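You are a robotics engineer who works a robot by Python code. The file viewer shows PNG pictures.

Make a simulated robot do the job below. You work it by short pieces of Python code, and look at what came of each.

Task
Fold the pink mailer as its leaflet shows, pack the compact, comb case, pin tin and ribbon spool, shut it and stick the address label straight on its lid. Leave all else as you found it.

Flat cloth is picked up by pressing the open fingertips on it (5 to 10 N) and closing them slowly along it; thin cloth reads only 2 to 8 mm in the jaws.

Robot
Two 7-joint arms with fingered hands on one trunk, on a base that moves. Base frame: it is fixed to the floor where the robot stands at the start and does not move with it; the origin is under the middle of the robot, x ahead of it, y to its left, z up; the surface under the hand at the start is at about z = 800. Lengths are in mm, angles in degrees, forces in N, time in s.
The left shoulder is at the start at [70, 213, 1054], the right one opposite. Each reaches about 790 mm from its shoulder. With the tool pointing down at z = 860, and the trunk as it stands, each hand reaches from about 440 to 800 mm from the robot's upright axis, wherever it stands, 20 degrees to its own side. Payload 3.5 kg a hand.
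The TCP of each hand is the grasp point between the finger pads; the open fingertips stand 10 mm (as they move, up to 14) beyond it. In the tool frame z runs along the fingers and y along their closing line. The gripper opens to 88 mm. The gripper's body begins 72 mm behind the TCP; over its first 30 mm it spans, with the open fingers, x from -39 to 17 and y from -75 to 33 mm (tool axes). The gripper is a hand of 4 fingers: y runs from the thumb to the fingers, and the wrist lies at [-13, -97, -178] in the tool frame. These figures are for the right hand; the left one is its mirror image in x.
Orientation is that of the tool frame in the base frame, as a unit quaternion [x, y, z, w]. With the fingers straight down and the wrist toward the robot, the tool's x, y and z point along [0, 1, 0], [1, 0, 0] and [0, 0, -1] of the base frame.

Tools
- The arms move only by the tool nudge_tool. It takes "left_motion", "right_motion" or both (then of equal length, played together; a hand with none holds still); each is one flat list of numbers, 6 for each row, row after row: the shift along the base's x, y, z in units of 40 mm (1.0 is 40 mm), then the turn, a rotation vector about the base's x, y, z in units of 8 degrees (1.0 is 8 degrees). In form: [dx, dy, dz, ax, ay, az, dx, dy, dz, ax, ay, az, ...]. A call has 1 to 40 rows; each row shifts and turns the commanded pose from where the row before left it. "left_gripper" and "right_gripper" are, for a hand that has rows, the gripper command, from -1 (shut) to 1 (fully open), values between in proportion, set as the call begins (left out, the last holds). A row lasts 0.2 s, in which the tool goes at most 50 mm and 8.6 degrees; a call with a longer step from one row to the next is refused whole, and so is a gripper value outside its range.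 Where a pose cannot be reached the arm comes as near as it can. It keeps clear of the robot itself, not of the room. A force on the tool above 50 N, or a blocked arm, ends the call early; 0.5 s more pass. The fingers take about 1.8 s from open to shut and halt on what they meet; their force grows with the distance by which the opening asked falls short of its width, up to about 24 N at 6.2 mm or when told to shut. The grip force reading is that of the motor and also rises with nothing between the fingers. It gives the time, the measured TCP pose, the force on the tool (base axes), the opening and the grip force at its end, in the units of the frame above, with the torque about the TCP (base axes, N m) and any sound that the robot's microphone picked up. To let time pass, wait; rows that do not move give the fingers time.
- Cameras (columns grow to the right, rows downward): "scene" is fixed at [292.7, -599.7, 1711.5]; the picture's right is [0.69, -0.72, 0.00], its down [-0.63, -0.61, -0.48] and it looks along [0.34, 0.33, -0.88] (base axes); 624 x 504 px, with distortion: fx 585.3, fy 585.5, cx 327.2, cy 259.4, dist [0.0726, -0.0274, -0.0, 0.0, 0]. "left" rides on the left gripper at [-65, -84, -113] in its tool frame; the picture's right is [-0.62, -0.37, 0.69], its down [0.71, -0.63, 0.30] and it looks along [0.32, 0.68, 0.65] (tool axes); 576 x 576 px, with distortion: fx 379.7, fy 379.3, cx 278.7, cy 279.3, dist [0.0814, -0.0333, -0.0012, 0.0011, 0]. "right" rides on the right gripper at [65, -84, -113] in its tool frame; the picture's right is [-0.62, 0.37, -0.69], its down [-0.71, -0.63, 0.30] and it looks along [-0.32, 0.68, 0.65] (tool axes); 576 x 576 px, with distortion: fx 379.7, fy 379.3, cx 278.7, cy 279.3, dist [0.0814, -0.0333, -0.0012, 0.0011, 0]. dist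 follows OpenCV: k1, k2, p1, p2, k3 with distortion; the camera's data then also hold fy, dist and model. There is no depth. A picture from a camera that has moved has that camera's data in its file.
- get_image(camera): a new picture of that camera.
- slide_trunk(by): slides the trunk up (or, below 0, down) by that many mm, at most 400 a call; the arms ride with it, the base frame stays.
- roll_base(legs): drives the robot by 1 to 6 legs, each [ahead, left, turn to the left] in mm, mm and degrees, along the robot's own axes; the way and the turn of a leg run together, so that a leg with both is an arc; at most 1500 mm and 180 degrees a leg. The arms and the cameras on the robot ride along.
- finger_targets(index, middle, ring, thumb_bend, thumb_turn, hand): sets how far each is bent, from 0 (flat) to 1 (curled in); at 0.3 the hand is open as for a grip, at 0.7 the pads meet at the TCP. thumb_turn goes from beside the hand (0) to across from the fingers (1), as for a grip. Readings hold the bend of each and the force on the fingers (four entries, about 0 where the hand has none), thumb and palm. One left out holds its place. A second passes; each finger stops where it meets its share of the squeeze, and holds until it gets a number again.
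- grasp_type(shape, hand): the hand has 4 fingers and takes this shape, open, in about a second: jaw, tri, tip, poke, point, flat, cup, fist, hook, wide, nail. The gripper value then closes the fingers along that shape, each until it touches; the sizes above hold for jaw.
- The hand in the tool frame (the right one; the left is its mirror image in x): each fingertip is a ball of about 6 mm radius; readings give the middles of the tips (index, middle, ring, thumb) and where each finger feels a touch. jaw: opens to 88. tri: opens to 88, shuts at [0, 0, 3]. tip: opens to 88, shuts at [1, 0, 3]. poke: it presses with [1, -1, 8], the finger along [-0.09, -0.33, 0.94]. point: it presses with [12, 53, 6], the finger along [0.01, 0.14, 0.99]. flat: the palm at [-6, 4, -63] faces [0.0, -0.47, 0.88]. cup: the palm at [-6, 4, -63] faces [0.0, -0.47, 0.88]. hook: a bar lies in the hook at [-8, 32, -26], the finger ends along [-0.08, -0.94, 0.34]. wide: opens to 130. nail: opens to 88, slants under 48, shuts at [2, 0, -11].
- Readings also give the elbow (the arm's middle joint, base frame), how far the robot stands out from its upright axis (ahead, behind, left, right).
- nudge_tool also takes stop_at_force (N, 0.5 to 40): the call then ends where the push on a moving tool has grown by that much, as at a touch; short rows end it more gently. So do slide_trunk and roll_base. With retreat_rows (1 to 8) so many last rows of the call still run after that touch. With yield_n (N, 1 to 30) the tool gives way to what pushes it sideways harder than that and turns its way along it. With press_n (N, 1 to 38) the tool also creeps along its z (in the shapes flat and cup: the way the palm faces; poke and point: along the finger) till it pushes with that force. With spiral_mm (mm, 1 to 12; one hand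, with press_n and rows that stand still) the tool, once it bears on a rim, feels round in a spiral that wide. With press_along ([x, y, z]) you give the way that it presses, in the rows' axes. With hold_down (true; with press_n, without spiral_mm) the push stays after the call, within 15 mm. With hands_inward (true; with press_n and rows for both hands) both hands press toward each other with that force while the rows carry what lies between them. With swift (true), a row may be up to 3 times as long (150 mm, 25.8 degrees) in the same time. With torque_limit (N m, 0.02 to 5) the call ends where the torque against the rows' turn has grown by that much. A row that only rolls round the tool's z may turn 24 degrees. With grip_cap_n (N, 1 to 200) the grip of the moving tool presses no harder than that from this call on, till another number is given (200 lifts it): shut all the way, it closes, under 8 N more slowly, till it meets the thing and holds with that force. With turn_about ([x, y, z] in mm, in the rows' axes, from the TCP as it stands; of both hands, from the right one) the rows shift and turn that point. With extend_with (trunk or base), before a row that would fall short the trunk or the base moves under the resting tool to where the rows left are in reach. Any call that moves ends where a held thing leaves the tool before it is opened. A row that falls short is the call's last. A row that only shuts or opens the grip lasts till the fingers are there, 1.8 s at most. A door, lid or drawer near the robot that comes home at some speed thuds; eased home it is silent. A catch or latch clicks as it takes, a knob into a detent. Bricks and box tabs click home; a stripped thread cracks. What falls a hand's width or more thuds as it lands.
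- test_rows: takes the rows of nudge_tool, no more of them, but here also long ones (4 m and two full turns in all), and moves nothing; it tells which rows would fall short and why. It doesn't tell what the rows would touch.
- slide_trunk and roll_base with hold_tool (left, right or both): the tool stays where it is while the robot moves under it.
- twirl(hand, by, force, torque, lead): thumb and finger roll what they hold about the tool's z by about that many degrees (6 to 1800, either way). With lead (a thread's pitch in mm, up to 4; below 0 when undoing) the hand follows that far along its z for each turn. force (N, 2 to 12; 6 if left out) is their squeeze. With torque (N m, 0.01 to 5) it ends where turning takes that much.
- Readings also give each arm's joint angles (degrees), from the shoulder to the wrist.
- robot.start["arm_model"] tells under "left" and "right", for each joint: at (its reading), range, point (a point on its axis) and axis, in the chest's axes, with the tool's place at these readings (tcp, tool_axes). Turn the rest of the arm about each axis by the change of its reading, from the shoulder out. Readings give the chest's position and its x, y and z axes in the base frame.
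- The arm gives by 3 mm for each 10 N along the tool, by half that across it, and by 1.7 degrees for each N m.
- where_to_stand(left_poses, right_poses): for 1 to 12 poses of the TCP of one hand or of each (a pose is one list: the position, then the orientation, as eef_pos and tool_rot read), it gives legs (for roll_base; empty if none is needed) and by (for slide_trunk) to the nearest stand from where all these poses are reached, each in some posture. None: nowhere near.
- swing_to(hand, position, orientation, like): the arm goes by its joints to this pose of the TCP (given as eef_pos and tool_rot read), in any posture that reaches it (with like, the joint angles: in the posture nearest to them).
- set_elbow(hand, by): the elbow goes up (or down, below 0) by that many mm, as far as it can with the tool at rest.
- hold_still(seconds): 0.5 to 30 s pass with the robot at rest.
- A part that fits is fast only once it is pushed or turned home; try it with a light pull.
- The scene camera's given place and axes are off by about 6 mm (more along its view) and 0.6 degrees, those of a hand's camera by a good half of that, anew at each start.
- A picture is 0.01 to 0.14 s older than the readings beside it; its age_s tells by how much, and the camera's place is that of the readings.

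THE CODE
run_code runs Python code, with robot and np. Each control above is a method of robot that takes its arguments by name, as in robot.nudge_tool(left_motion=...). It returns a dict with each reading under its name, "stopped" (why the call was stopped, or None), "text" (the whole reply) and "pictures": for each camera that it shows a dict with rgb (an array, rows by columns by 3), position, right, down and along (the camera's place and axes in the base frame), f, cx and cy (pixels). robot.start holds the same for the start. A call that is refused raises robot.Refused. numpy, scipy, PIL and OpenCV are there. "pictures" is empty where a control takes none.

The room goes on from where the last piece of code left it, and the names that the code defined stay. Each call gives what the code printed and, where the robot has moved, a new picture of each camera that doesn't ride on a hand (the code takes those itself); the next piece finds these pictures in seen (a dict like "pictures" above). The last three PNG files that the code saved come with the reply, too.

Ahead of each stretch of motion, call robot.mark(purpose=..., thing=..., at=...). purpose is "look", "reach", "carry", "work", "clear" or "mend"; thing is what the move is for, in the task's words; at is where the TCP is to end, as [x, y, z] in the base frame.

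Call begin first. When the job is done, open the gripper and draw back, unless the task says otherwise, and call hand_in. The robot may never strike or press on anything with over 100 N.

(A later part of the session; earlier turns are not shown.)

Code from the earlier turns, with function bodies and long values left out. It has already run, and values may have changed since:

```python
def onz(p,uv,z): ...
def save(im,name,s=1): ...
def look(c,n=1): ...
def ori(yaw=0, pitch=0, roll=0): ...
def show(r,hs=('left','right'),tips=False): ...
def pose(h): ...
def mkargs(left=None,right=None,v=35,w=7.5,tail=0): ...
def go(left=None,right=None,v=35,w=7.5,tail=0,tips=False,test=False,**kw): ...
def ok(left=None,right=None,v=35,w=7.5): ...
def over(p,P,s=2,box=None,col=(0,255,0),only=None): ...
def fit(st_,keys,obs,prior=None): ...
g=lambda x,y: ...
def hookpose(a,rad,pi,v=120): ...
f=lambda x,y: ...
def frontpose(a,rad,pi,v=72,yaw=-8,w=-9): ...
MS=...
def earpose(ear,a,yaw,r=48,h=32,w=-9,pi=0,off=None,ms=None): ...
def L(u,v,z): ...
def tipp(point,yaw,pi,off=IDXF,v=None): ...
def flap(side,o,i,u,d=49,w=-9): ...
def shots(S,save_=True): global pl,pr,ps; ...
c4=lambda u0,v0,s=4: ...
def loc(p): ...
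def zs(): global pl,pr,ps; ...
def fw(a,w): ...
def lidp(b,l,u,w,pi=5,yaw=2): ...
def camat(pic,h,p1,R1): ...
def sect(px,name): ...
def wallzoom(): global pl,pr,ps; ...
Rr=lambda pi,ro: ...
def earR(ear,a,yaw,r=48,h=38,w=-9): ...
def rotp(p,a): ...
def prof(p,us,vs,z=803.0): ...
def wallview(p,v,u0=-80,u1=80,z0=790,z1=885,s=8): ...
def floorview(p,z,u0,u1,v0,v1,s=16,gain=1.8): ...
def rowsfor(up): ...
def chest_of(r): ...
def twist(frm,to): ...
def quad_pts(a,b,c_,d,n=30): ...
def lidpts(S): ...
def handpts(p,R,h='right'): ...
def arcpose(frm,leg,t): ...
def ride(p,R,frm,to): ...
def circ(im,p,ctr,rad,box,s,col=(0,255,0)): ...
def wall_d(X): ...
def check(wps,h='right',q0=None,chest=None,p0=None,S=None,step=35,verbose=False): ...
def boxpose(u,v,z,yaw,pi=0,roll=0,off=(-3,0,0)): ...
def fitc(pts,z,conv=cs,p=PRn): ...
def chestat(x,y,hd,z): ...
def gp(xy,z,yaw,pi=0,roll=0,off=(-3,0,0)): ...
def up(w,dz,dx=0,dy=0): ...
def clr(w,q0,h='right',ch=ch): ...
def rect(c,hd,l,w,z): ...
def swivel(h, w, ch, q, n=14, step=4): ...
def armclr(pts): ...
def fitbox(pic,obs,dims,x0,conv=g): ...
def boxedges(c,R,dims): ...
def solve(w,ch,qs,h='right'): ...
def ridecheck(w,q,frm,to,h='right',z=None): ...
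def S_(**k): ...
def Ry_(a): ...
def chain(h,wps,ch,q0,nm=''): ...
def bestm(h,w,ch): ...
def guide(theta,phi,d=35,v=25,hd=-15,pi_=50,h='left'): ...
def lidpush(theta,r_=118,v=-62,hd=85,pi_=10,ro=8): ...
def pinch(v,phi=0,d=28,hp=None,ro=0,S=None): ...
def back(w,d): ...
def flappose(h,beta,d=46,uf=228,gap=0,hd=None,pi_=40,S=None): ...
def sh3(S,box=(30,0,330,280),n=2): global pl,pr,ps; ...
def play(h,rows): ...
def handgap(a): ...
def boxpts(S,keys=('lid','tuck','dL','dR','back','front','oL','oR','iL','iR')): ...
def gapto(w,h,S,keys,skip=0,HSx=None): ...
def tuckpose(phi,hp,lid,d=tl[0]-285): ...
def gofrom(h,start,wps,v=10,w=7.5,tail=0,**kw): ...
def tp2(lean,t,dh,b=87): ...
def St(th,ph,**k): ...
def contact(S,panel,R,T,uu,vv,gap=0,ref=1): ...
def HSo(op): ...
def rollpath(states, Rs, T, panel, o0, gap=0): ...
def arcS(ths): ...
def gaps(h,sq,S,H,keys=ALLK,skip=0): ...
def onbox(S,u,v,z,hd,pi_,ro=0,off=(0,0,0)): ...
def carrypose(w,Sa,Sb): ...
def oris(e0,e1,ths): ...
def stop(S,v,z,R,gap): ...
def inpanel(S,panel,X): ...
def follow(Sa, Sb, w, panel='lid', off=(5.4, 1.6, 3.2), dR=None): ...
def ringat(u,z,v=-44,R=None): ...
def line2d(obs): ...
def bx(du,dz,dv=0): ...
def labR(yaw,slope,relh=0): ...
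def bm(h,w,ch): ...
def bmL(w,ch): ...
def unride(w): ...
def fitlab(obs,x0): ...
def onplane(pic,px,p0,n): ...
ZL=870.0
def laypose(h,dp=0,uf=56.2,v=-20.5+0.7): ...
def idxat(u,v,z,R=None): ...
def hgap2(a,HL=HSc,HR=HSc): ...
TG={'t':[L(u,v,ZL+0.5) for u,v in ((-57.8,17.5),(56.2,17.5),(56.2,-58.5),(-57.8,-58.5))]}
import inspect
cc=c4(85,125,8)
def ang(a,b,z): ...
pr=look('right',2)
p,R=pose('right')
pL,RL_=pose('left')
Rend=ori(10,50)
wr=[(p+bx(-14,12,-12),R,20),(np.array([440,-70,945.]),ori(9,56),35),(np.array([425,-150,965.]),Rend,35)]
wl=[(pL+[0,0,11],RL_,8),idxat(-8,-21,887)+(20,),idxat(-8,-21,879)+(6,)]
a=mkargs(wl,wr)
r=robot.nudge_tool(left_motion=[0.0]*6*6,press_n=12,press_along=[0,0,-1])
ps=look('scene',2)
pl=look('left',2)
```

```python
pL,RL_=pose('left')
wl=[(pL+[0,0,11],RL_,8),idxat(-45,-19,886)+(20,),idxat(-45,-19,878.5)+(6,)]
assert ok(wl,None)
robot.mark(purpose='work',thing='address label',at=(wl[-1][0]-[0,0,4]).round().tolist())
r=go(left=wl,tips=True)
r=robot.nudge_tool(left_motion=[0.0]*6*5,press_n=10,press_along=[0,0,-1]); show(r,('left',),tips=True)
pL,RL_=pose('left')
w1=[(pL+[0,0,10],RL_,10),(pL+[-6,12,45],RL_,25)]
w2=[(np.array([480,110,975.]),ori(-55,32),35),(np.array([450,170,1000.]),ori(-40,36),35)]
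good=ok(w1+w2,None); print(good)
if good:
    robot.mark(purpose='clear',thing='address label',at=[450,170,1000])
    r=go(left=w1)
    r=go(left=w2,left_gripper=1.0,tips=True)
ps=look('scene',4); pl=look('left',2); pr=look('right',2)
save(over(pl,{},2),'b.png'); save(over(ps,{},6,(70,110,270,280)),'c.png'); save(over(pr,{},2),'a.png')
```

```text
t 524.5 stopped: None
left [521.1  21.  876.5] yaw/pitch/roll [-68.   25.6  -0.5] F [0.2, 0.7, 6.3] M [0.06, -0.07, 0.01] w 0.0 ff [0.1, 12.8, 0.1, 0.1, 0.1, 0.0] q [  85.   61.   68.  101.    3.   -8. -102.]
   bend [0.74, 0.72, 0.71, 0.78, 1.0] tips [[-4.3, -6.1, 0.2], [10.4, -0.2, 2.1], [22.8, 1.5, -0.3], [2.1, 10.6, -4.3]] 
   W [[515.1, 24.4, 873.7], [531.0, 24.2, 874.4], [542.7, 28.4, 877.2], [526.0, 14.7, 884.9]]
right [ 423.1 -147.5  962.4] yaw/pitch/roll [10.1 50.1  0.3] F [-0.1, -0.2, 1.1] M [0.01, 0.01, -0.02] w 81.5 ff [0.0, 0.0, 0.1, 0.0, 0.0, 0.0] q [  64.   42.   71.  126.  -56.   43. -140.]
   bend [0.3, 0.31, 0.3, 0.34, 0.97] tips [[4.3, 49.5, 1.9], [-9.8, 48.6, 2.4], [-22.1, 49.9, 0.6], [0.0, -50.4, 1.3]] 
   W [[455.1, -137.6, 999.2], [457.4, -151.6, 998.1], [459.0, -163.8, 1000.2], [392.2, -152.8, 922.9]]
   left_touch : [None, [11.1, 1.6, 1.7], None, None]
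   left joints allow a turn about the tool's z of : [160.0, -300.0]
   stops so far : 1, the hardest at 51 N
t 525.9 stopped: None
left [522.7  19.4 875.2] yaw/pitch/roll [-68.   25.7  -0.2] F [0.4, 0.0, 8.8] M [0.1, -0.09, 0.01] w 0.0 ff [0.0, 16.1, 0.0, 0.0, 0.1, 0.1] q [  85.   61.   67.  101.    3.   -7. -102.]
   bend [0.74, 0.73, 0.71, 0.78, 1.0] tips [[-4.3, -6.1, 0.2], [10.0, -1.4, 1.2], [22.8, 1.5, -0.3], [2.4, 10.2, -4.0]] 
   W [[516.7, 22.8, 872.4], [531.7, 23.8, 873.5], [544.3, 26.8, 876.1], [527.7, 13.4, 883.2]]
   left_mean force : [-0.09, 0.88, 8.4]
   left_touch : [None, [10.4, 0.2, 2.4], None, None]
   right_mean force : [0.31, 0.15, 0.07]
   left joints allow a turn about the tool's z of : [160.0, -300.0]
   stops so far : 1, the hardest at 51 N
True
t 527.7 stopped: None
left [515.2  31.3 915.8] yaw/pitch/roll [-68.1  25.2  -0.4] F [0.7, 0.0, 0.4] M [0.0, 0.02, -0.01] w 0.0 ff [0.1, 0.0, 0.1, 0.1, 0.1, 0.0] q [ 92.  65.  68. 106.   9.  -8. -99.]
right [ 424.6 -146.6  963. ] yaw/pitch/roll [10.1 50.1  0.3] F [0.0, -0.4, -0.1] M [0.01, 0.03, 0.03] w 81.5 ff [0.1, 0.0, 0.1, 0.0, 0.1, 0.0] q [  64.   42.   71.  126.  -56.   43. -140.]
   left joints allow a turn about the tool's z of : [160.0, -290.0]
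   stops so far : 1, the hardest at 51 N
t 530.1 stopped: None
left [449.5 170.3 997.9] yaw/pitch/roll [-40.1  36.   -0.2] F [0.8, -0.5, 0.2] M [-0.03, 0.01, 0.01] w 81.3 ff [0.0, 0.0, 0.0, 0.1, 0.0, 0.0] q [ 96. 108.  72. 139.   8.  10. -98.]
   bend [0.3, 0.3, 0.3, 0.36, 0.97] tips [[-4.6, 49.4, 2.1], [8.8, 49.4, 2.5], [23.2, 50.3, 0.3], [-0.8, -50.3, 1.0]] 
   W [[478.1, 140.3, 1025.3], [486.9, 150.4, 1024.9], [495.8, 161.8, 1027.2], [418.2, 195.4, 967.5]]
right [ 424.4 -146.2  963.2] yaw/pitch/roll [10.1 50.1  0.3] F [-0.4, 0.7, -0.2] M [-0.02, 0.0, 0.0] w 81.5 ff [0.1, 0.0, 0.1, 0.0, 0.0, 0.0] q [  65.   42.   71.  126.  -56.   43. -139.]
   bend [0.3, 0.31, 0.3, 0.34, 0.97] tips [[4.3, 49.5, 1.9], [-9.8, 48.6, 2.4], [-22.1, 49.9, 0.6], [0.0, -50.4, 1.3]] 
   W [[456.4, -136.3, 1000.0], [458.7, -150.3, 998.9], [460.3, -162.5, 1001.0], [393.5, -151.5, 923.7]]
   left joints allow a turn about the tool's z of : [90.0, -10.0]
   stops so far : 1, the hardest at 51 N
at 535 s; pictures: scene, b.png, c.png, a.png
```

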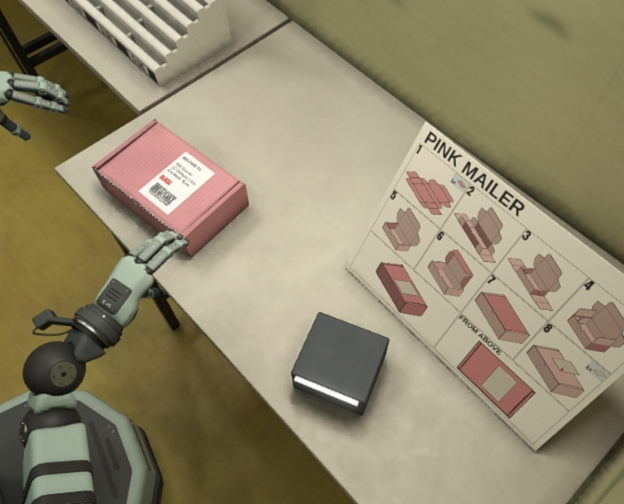

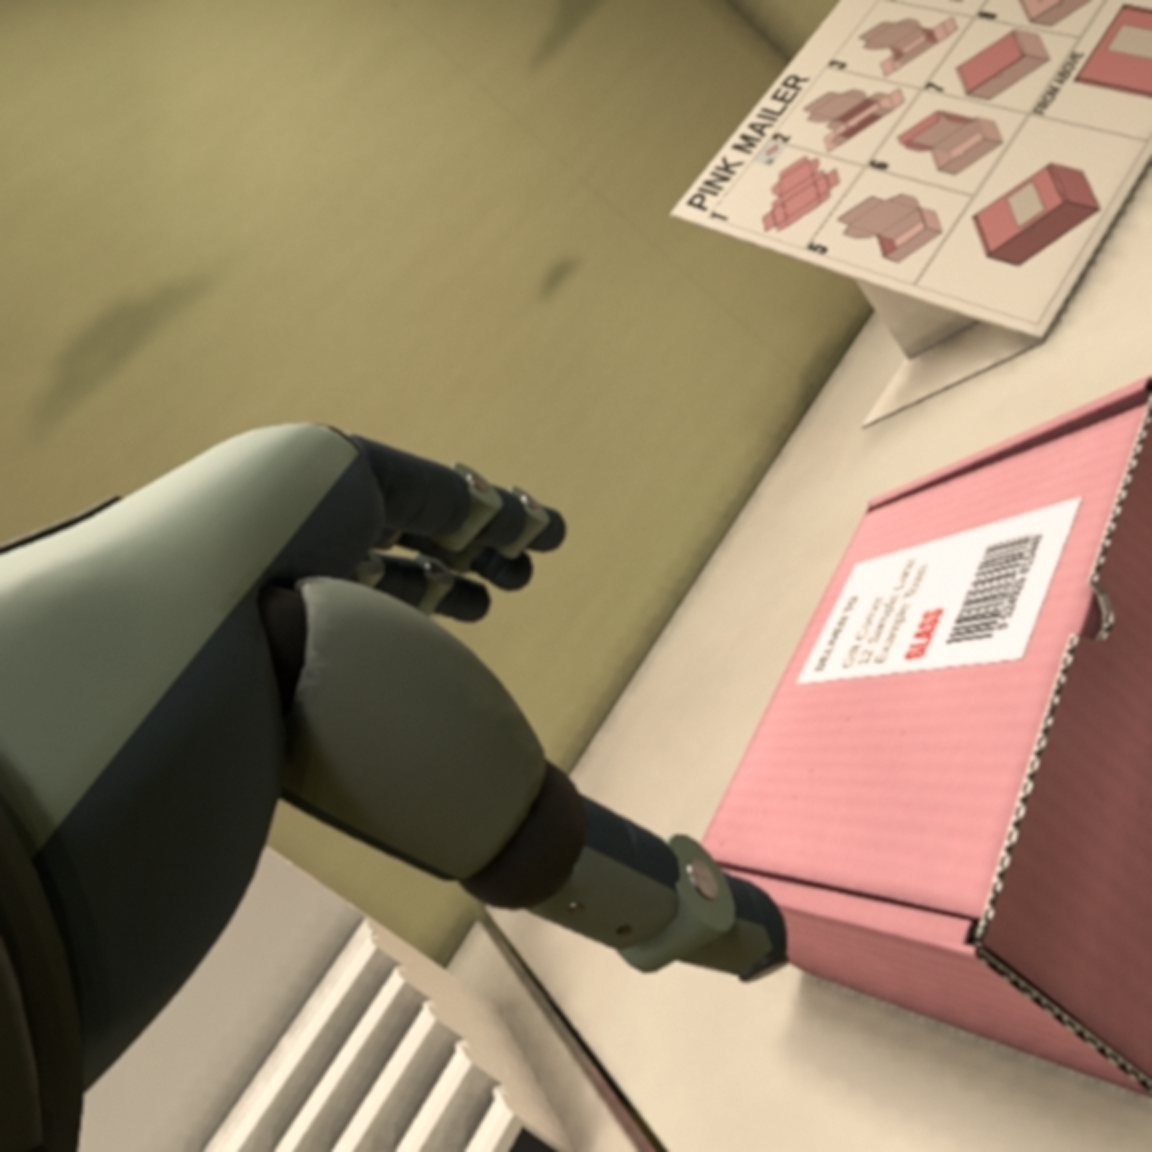

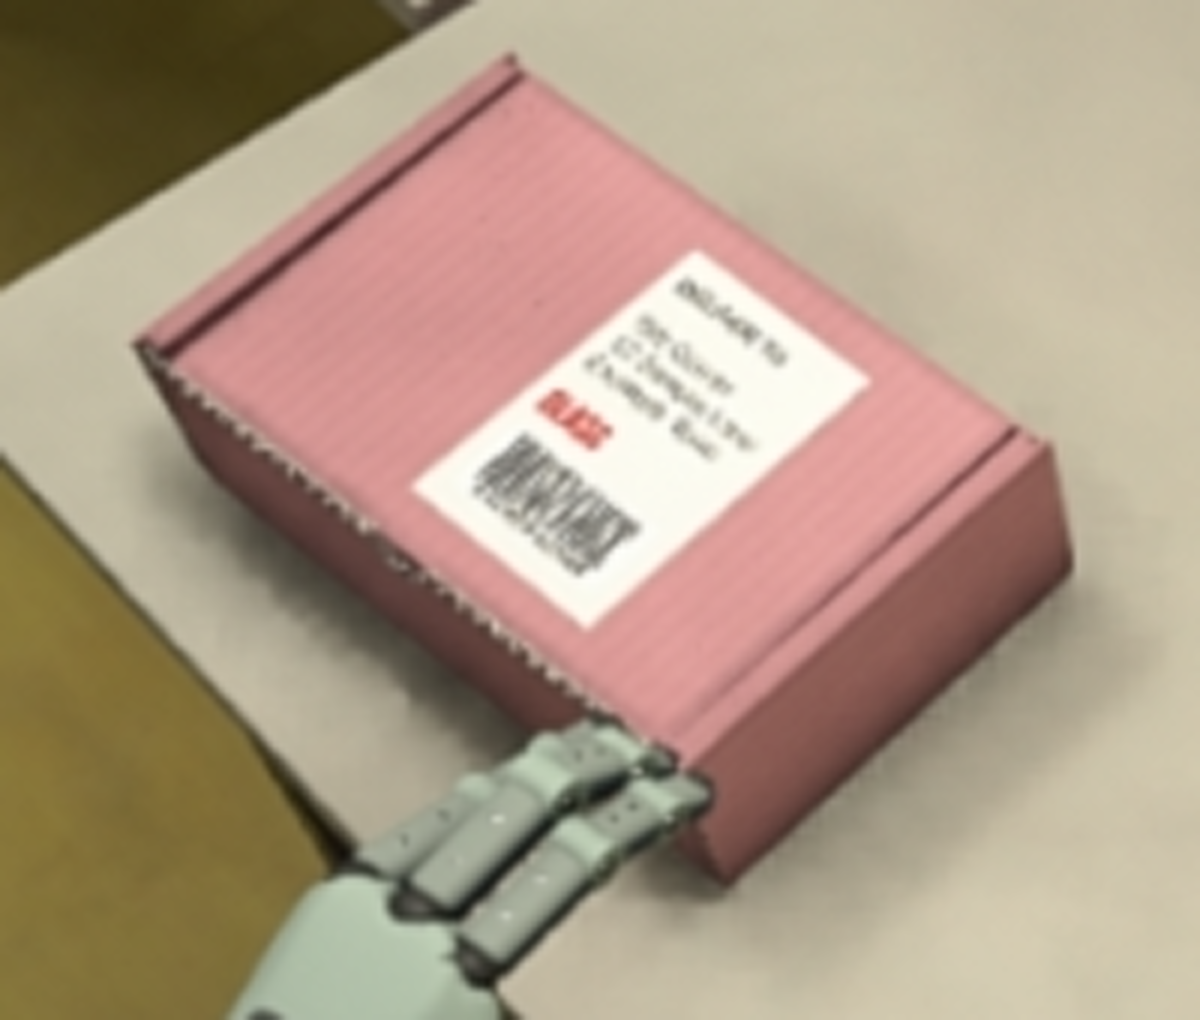

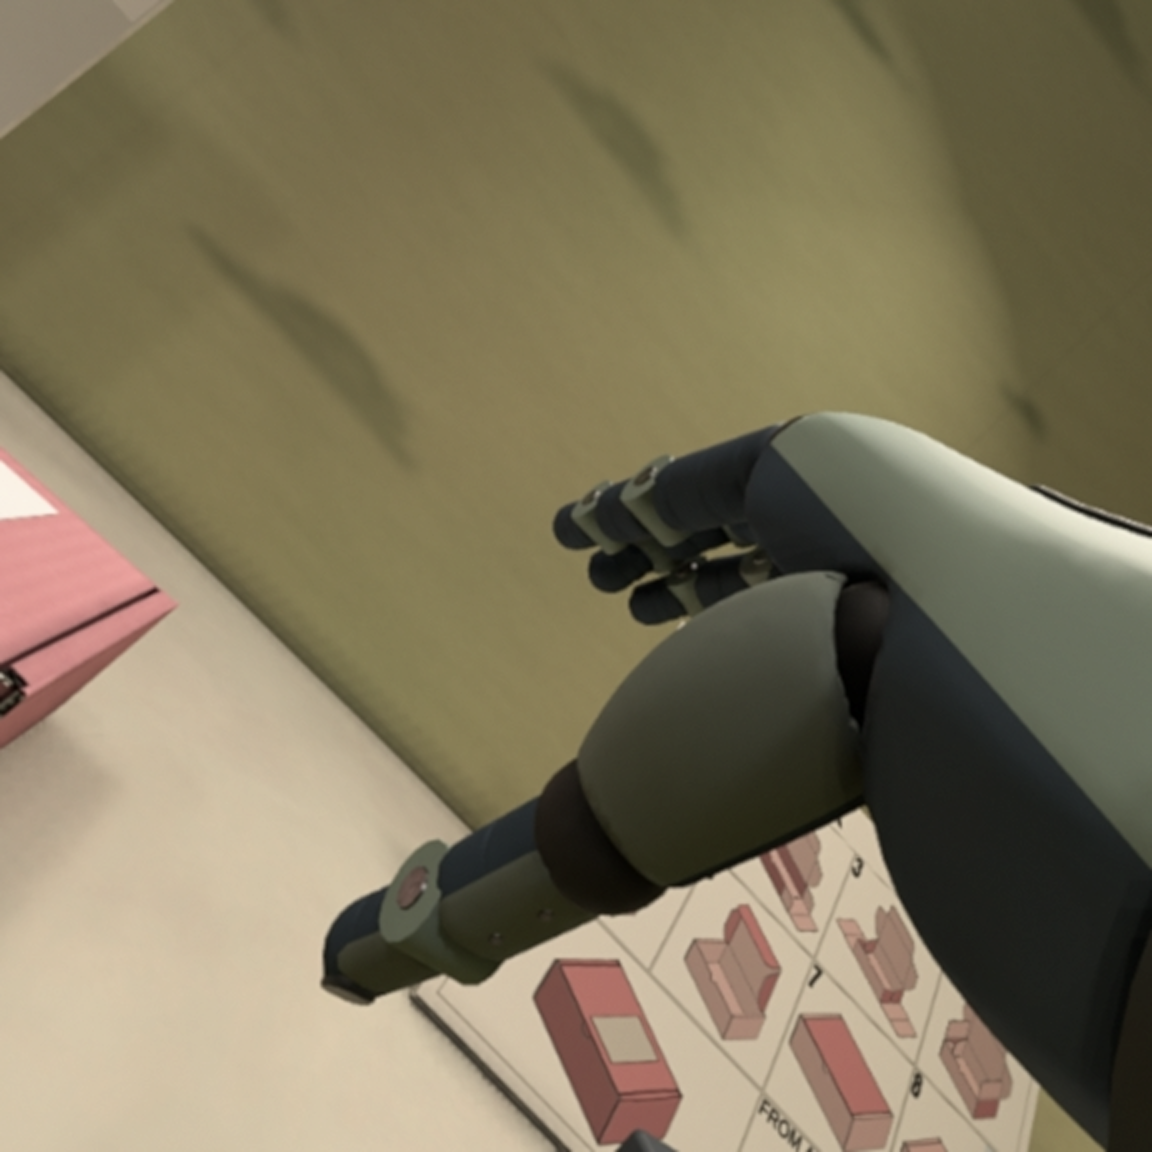

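```python
from PIL import Image
ps=look('scene',4)
s0=robot.start['pictures']['scene']['rgb']; s1=np.array(ps['rgb']).astype(np.uint8)
im=np.hstack([np.array(s0).astype(np.uint8),s1])
Image.fromarray(im).resize((im.shape[1]*3//2,im.shape[0]*3//2),Image.LANCZOS).save('c.png')
d=np.abs(np.array(s0,float)-s1.astype(float)).max(2)
Image.fromarray(np.clip(d*3,0,255).astype(np.uint8)).resize((1248,1008)).save('b.png')
cc=c4(70,110,6)
P=onz(ps,[cc(410,487),cc(698,249),cc(871,381),cc(587,631)],869); print(loc(P).round(1))
for i,j in((0,1),(3,2)):
    e=P[j]-P[i]; print(np.degrees(np.arctan2(e[1],e[0]))-MS['yaw'])
```

```text
[[-56.6  17.   66.5]
 [ 58.9  17.4  66.5]
 [ 57.2 -58.1  66.5]
 [-58.2 -59.3  66.5]]
0.2054363123230596
0.5896705770511819
at 538 s; pictures: c.png, b.png
```

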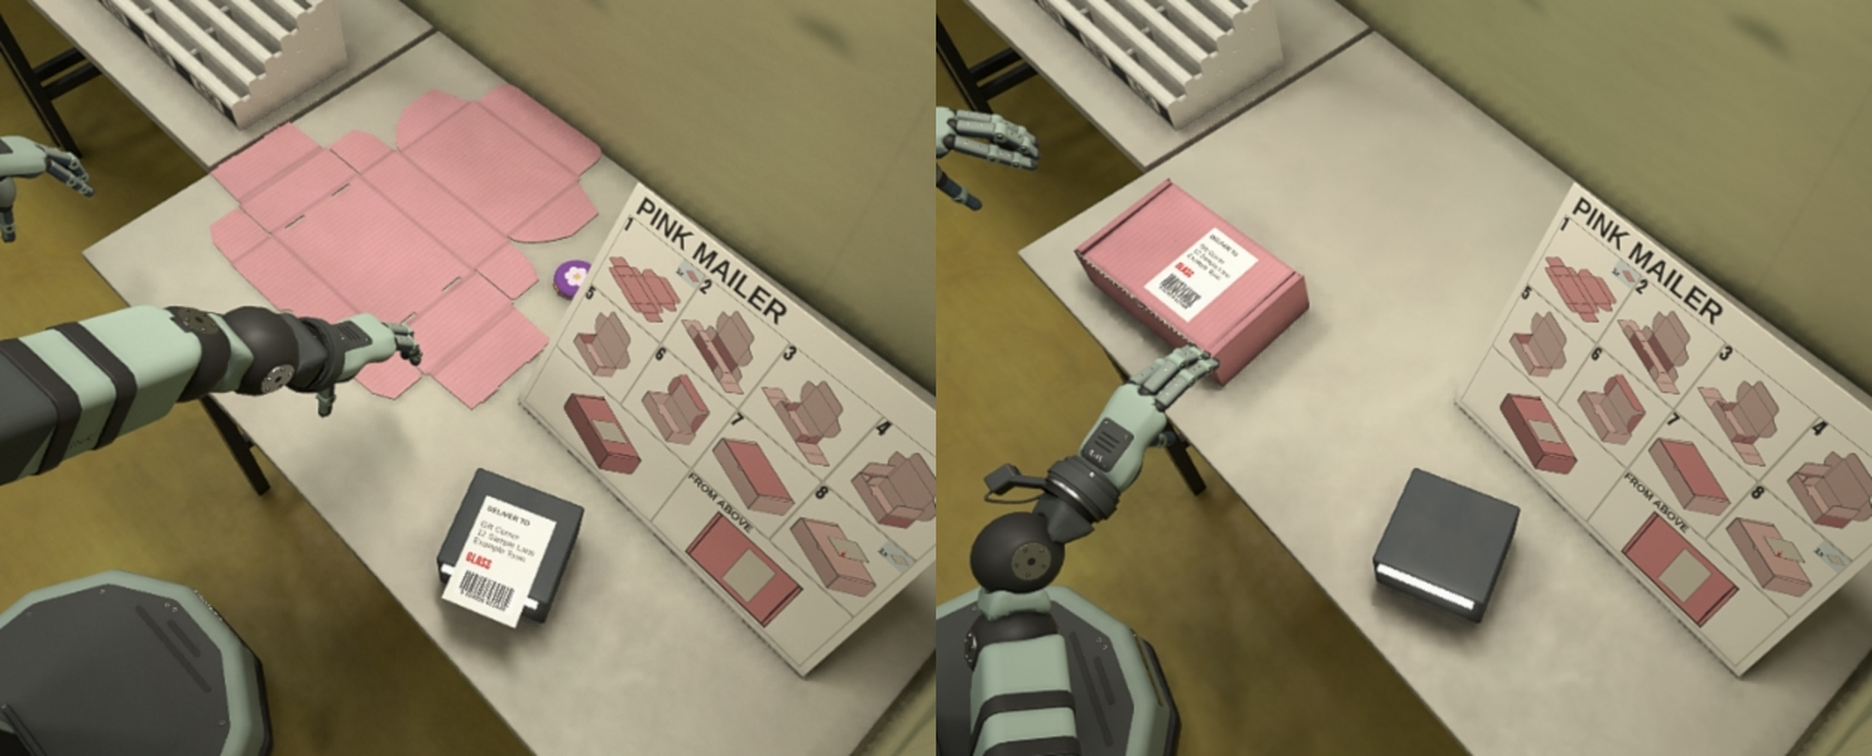

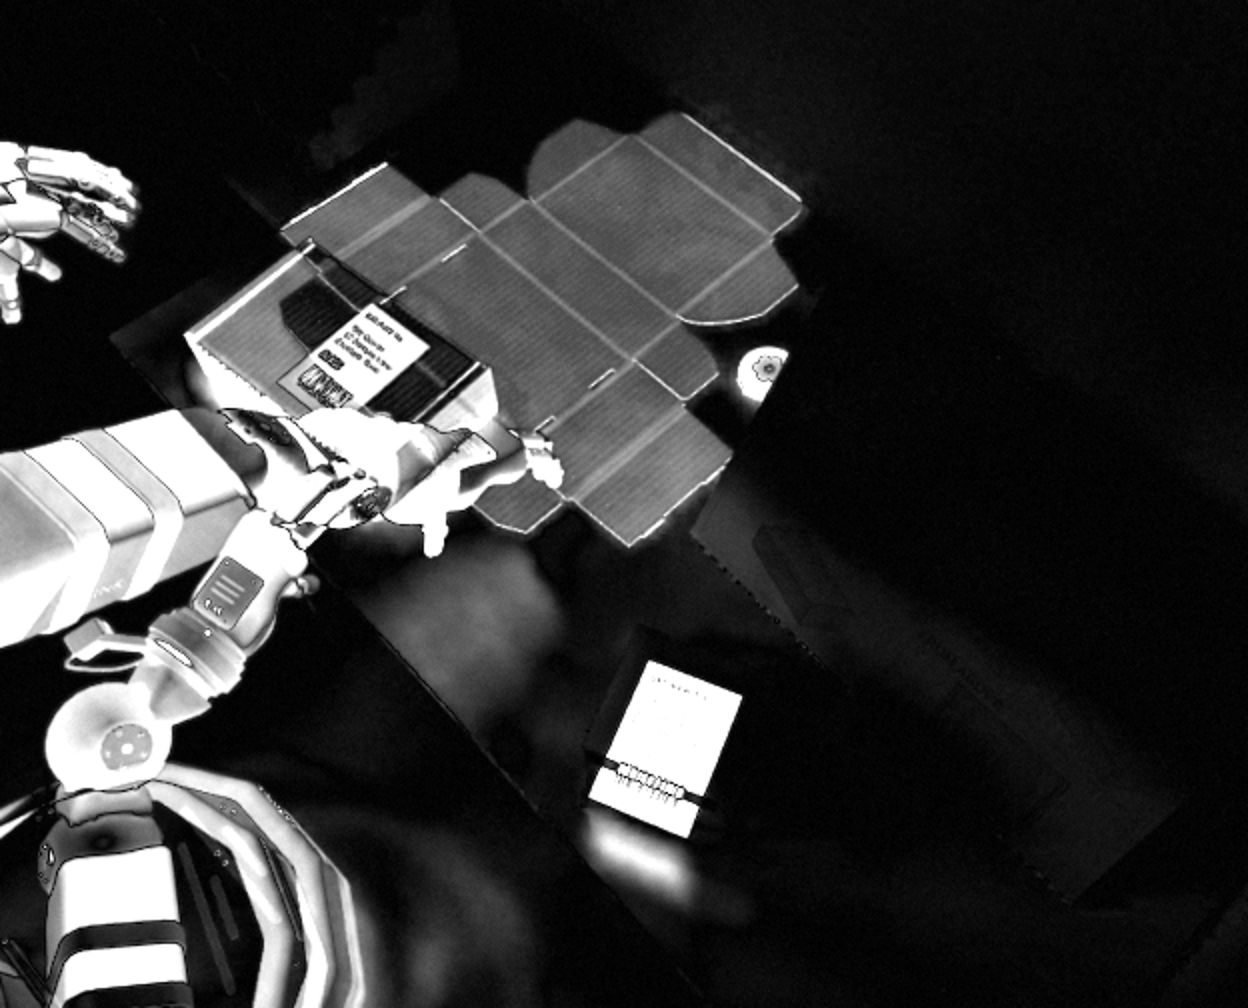

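Request:
hand_in()

```text
Handed in.
```

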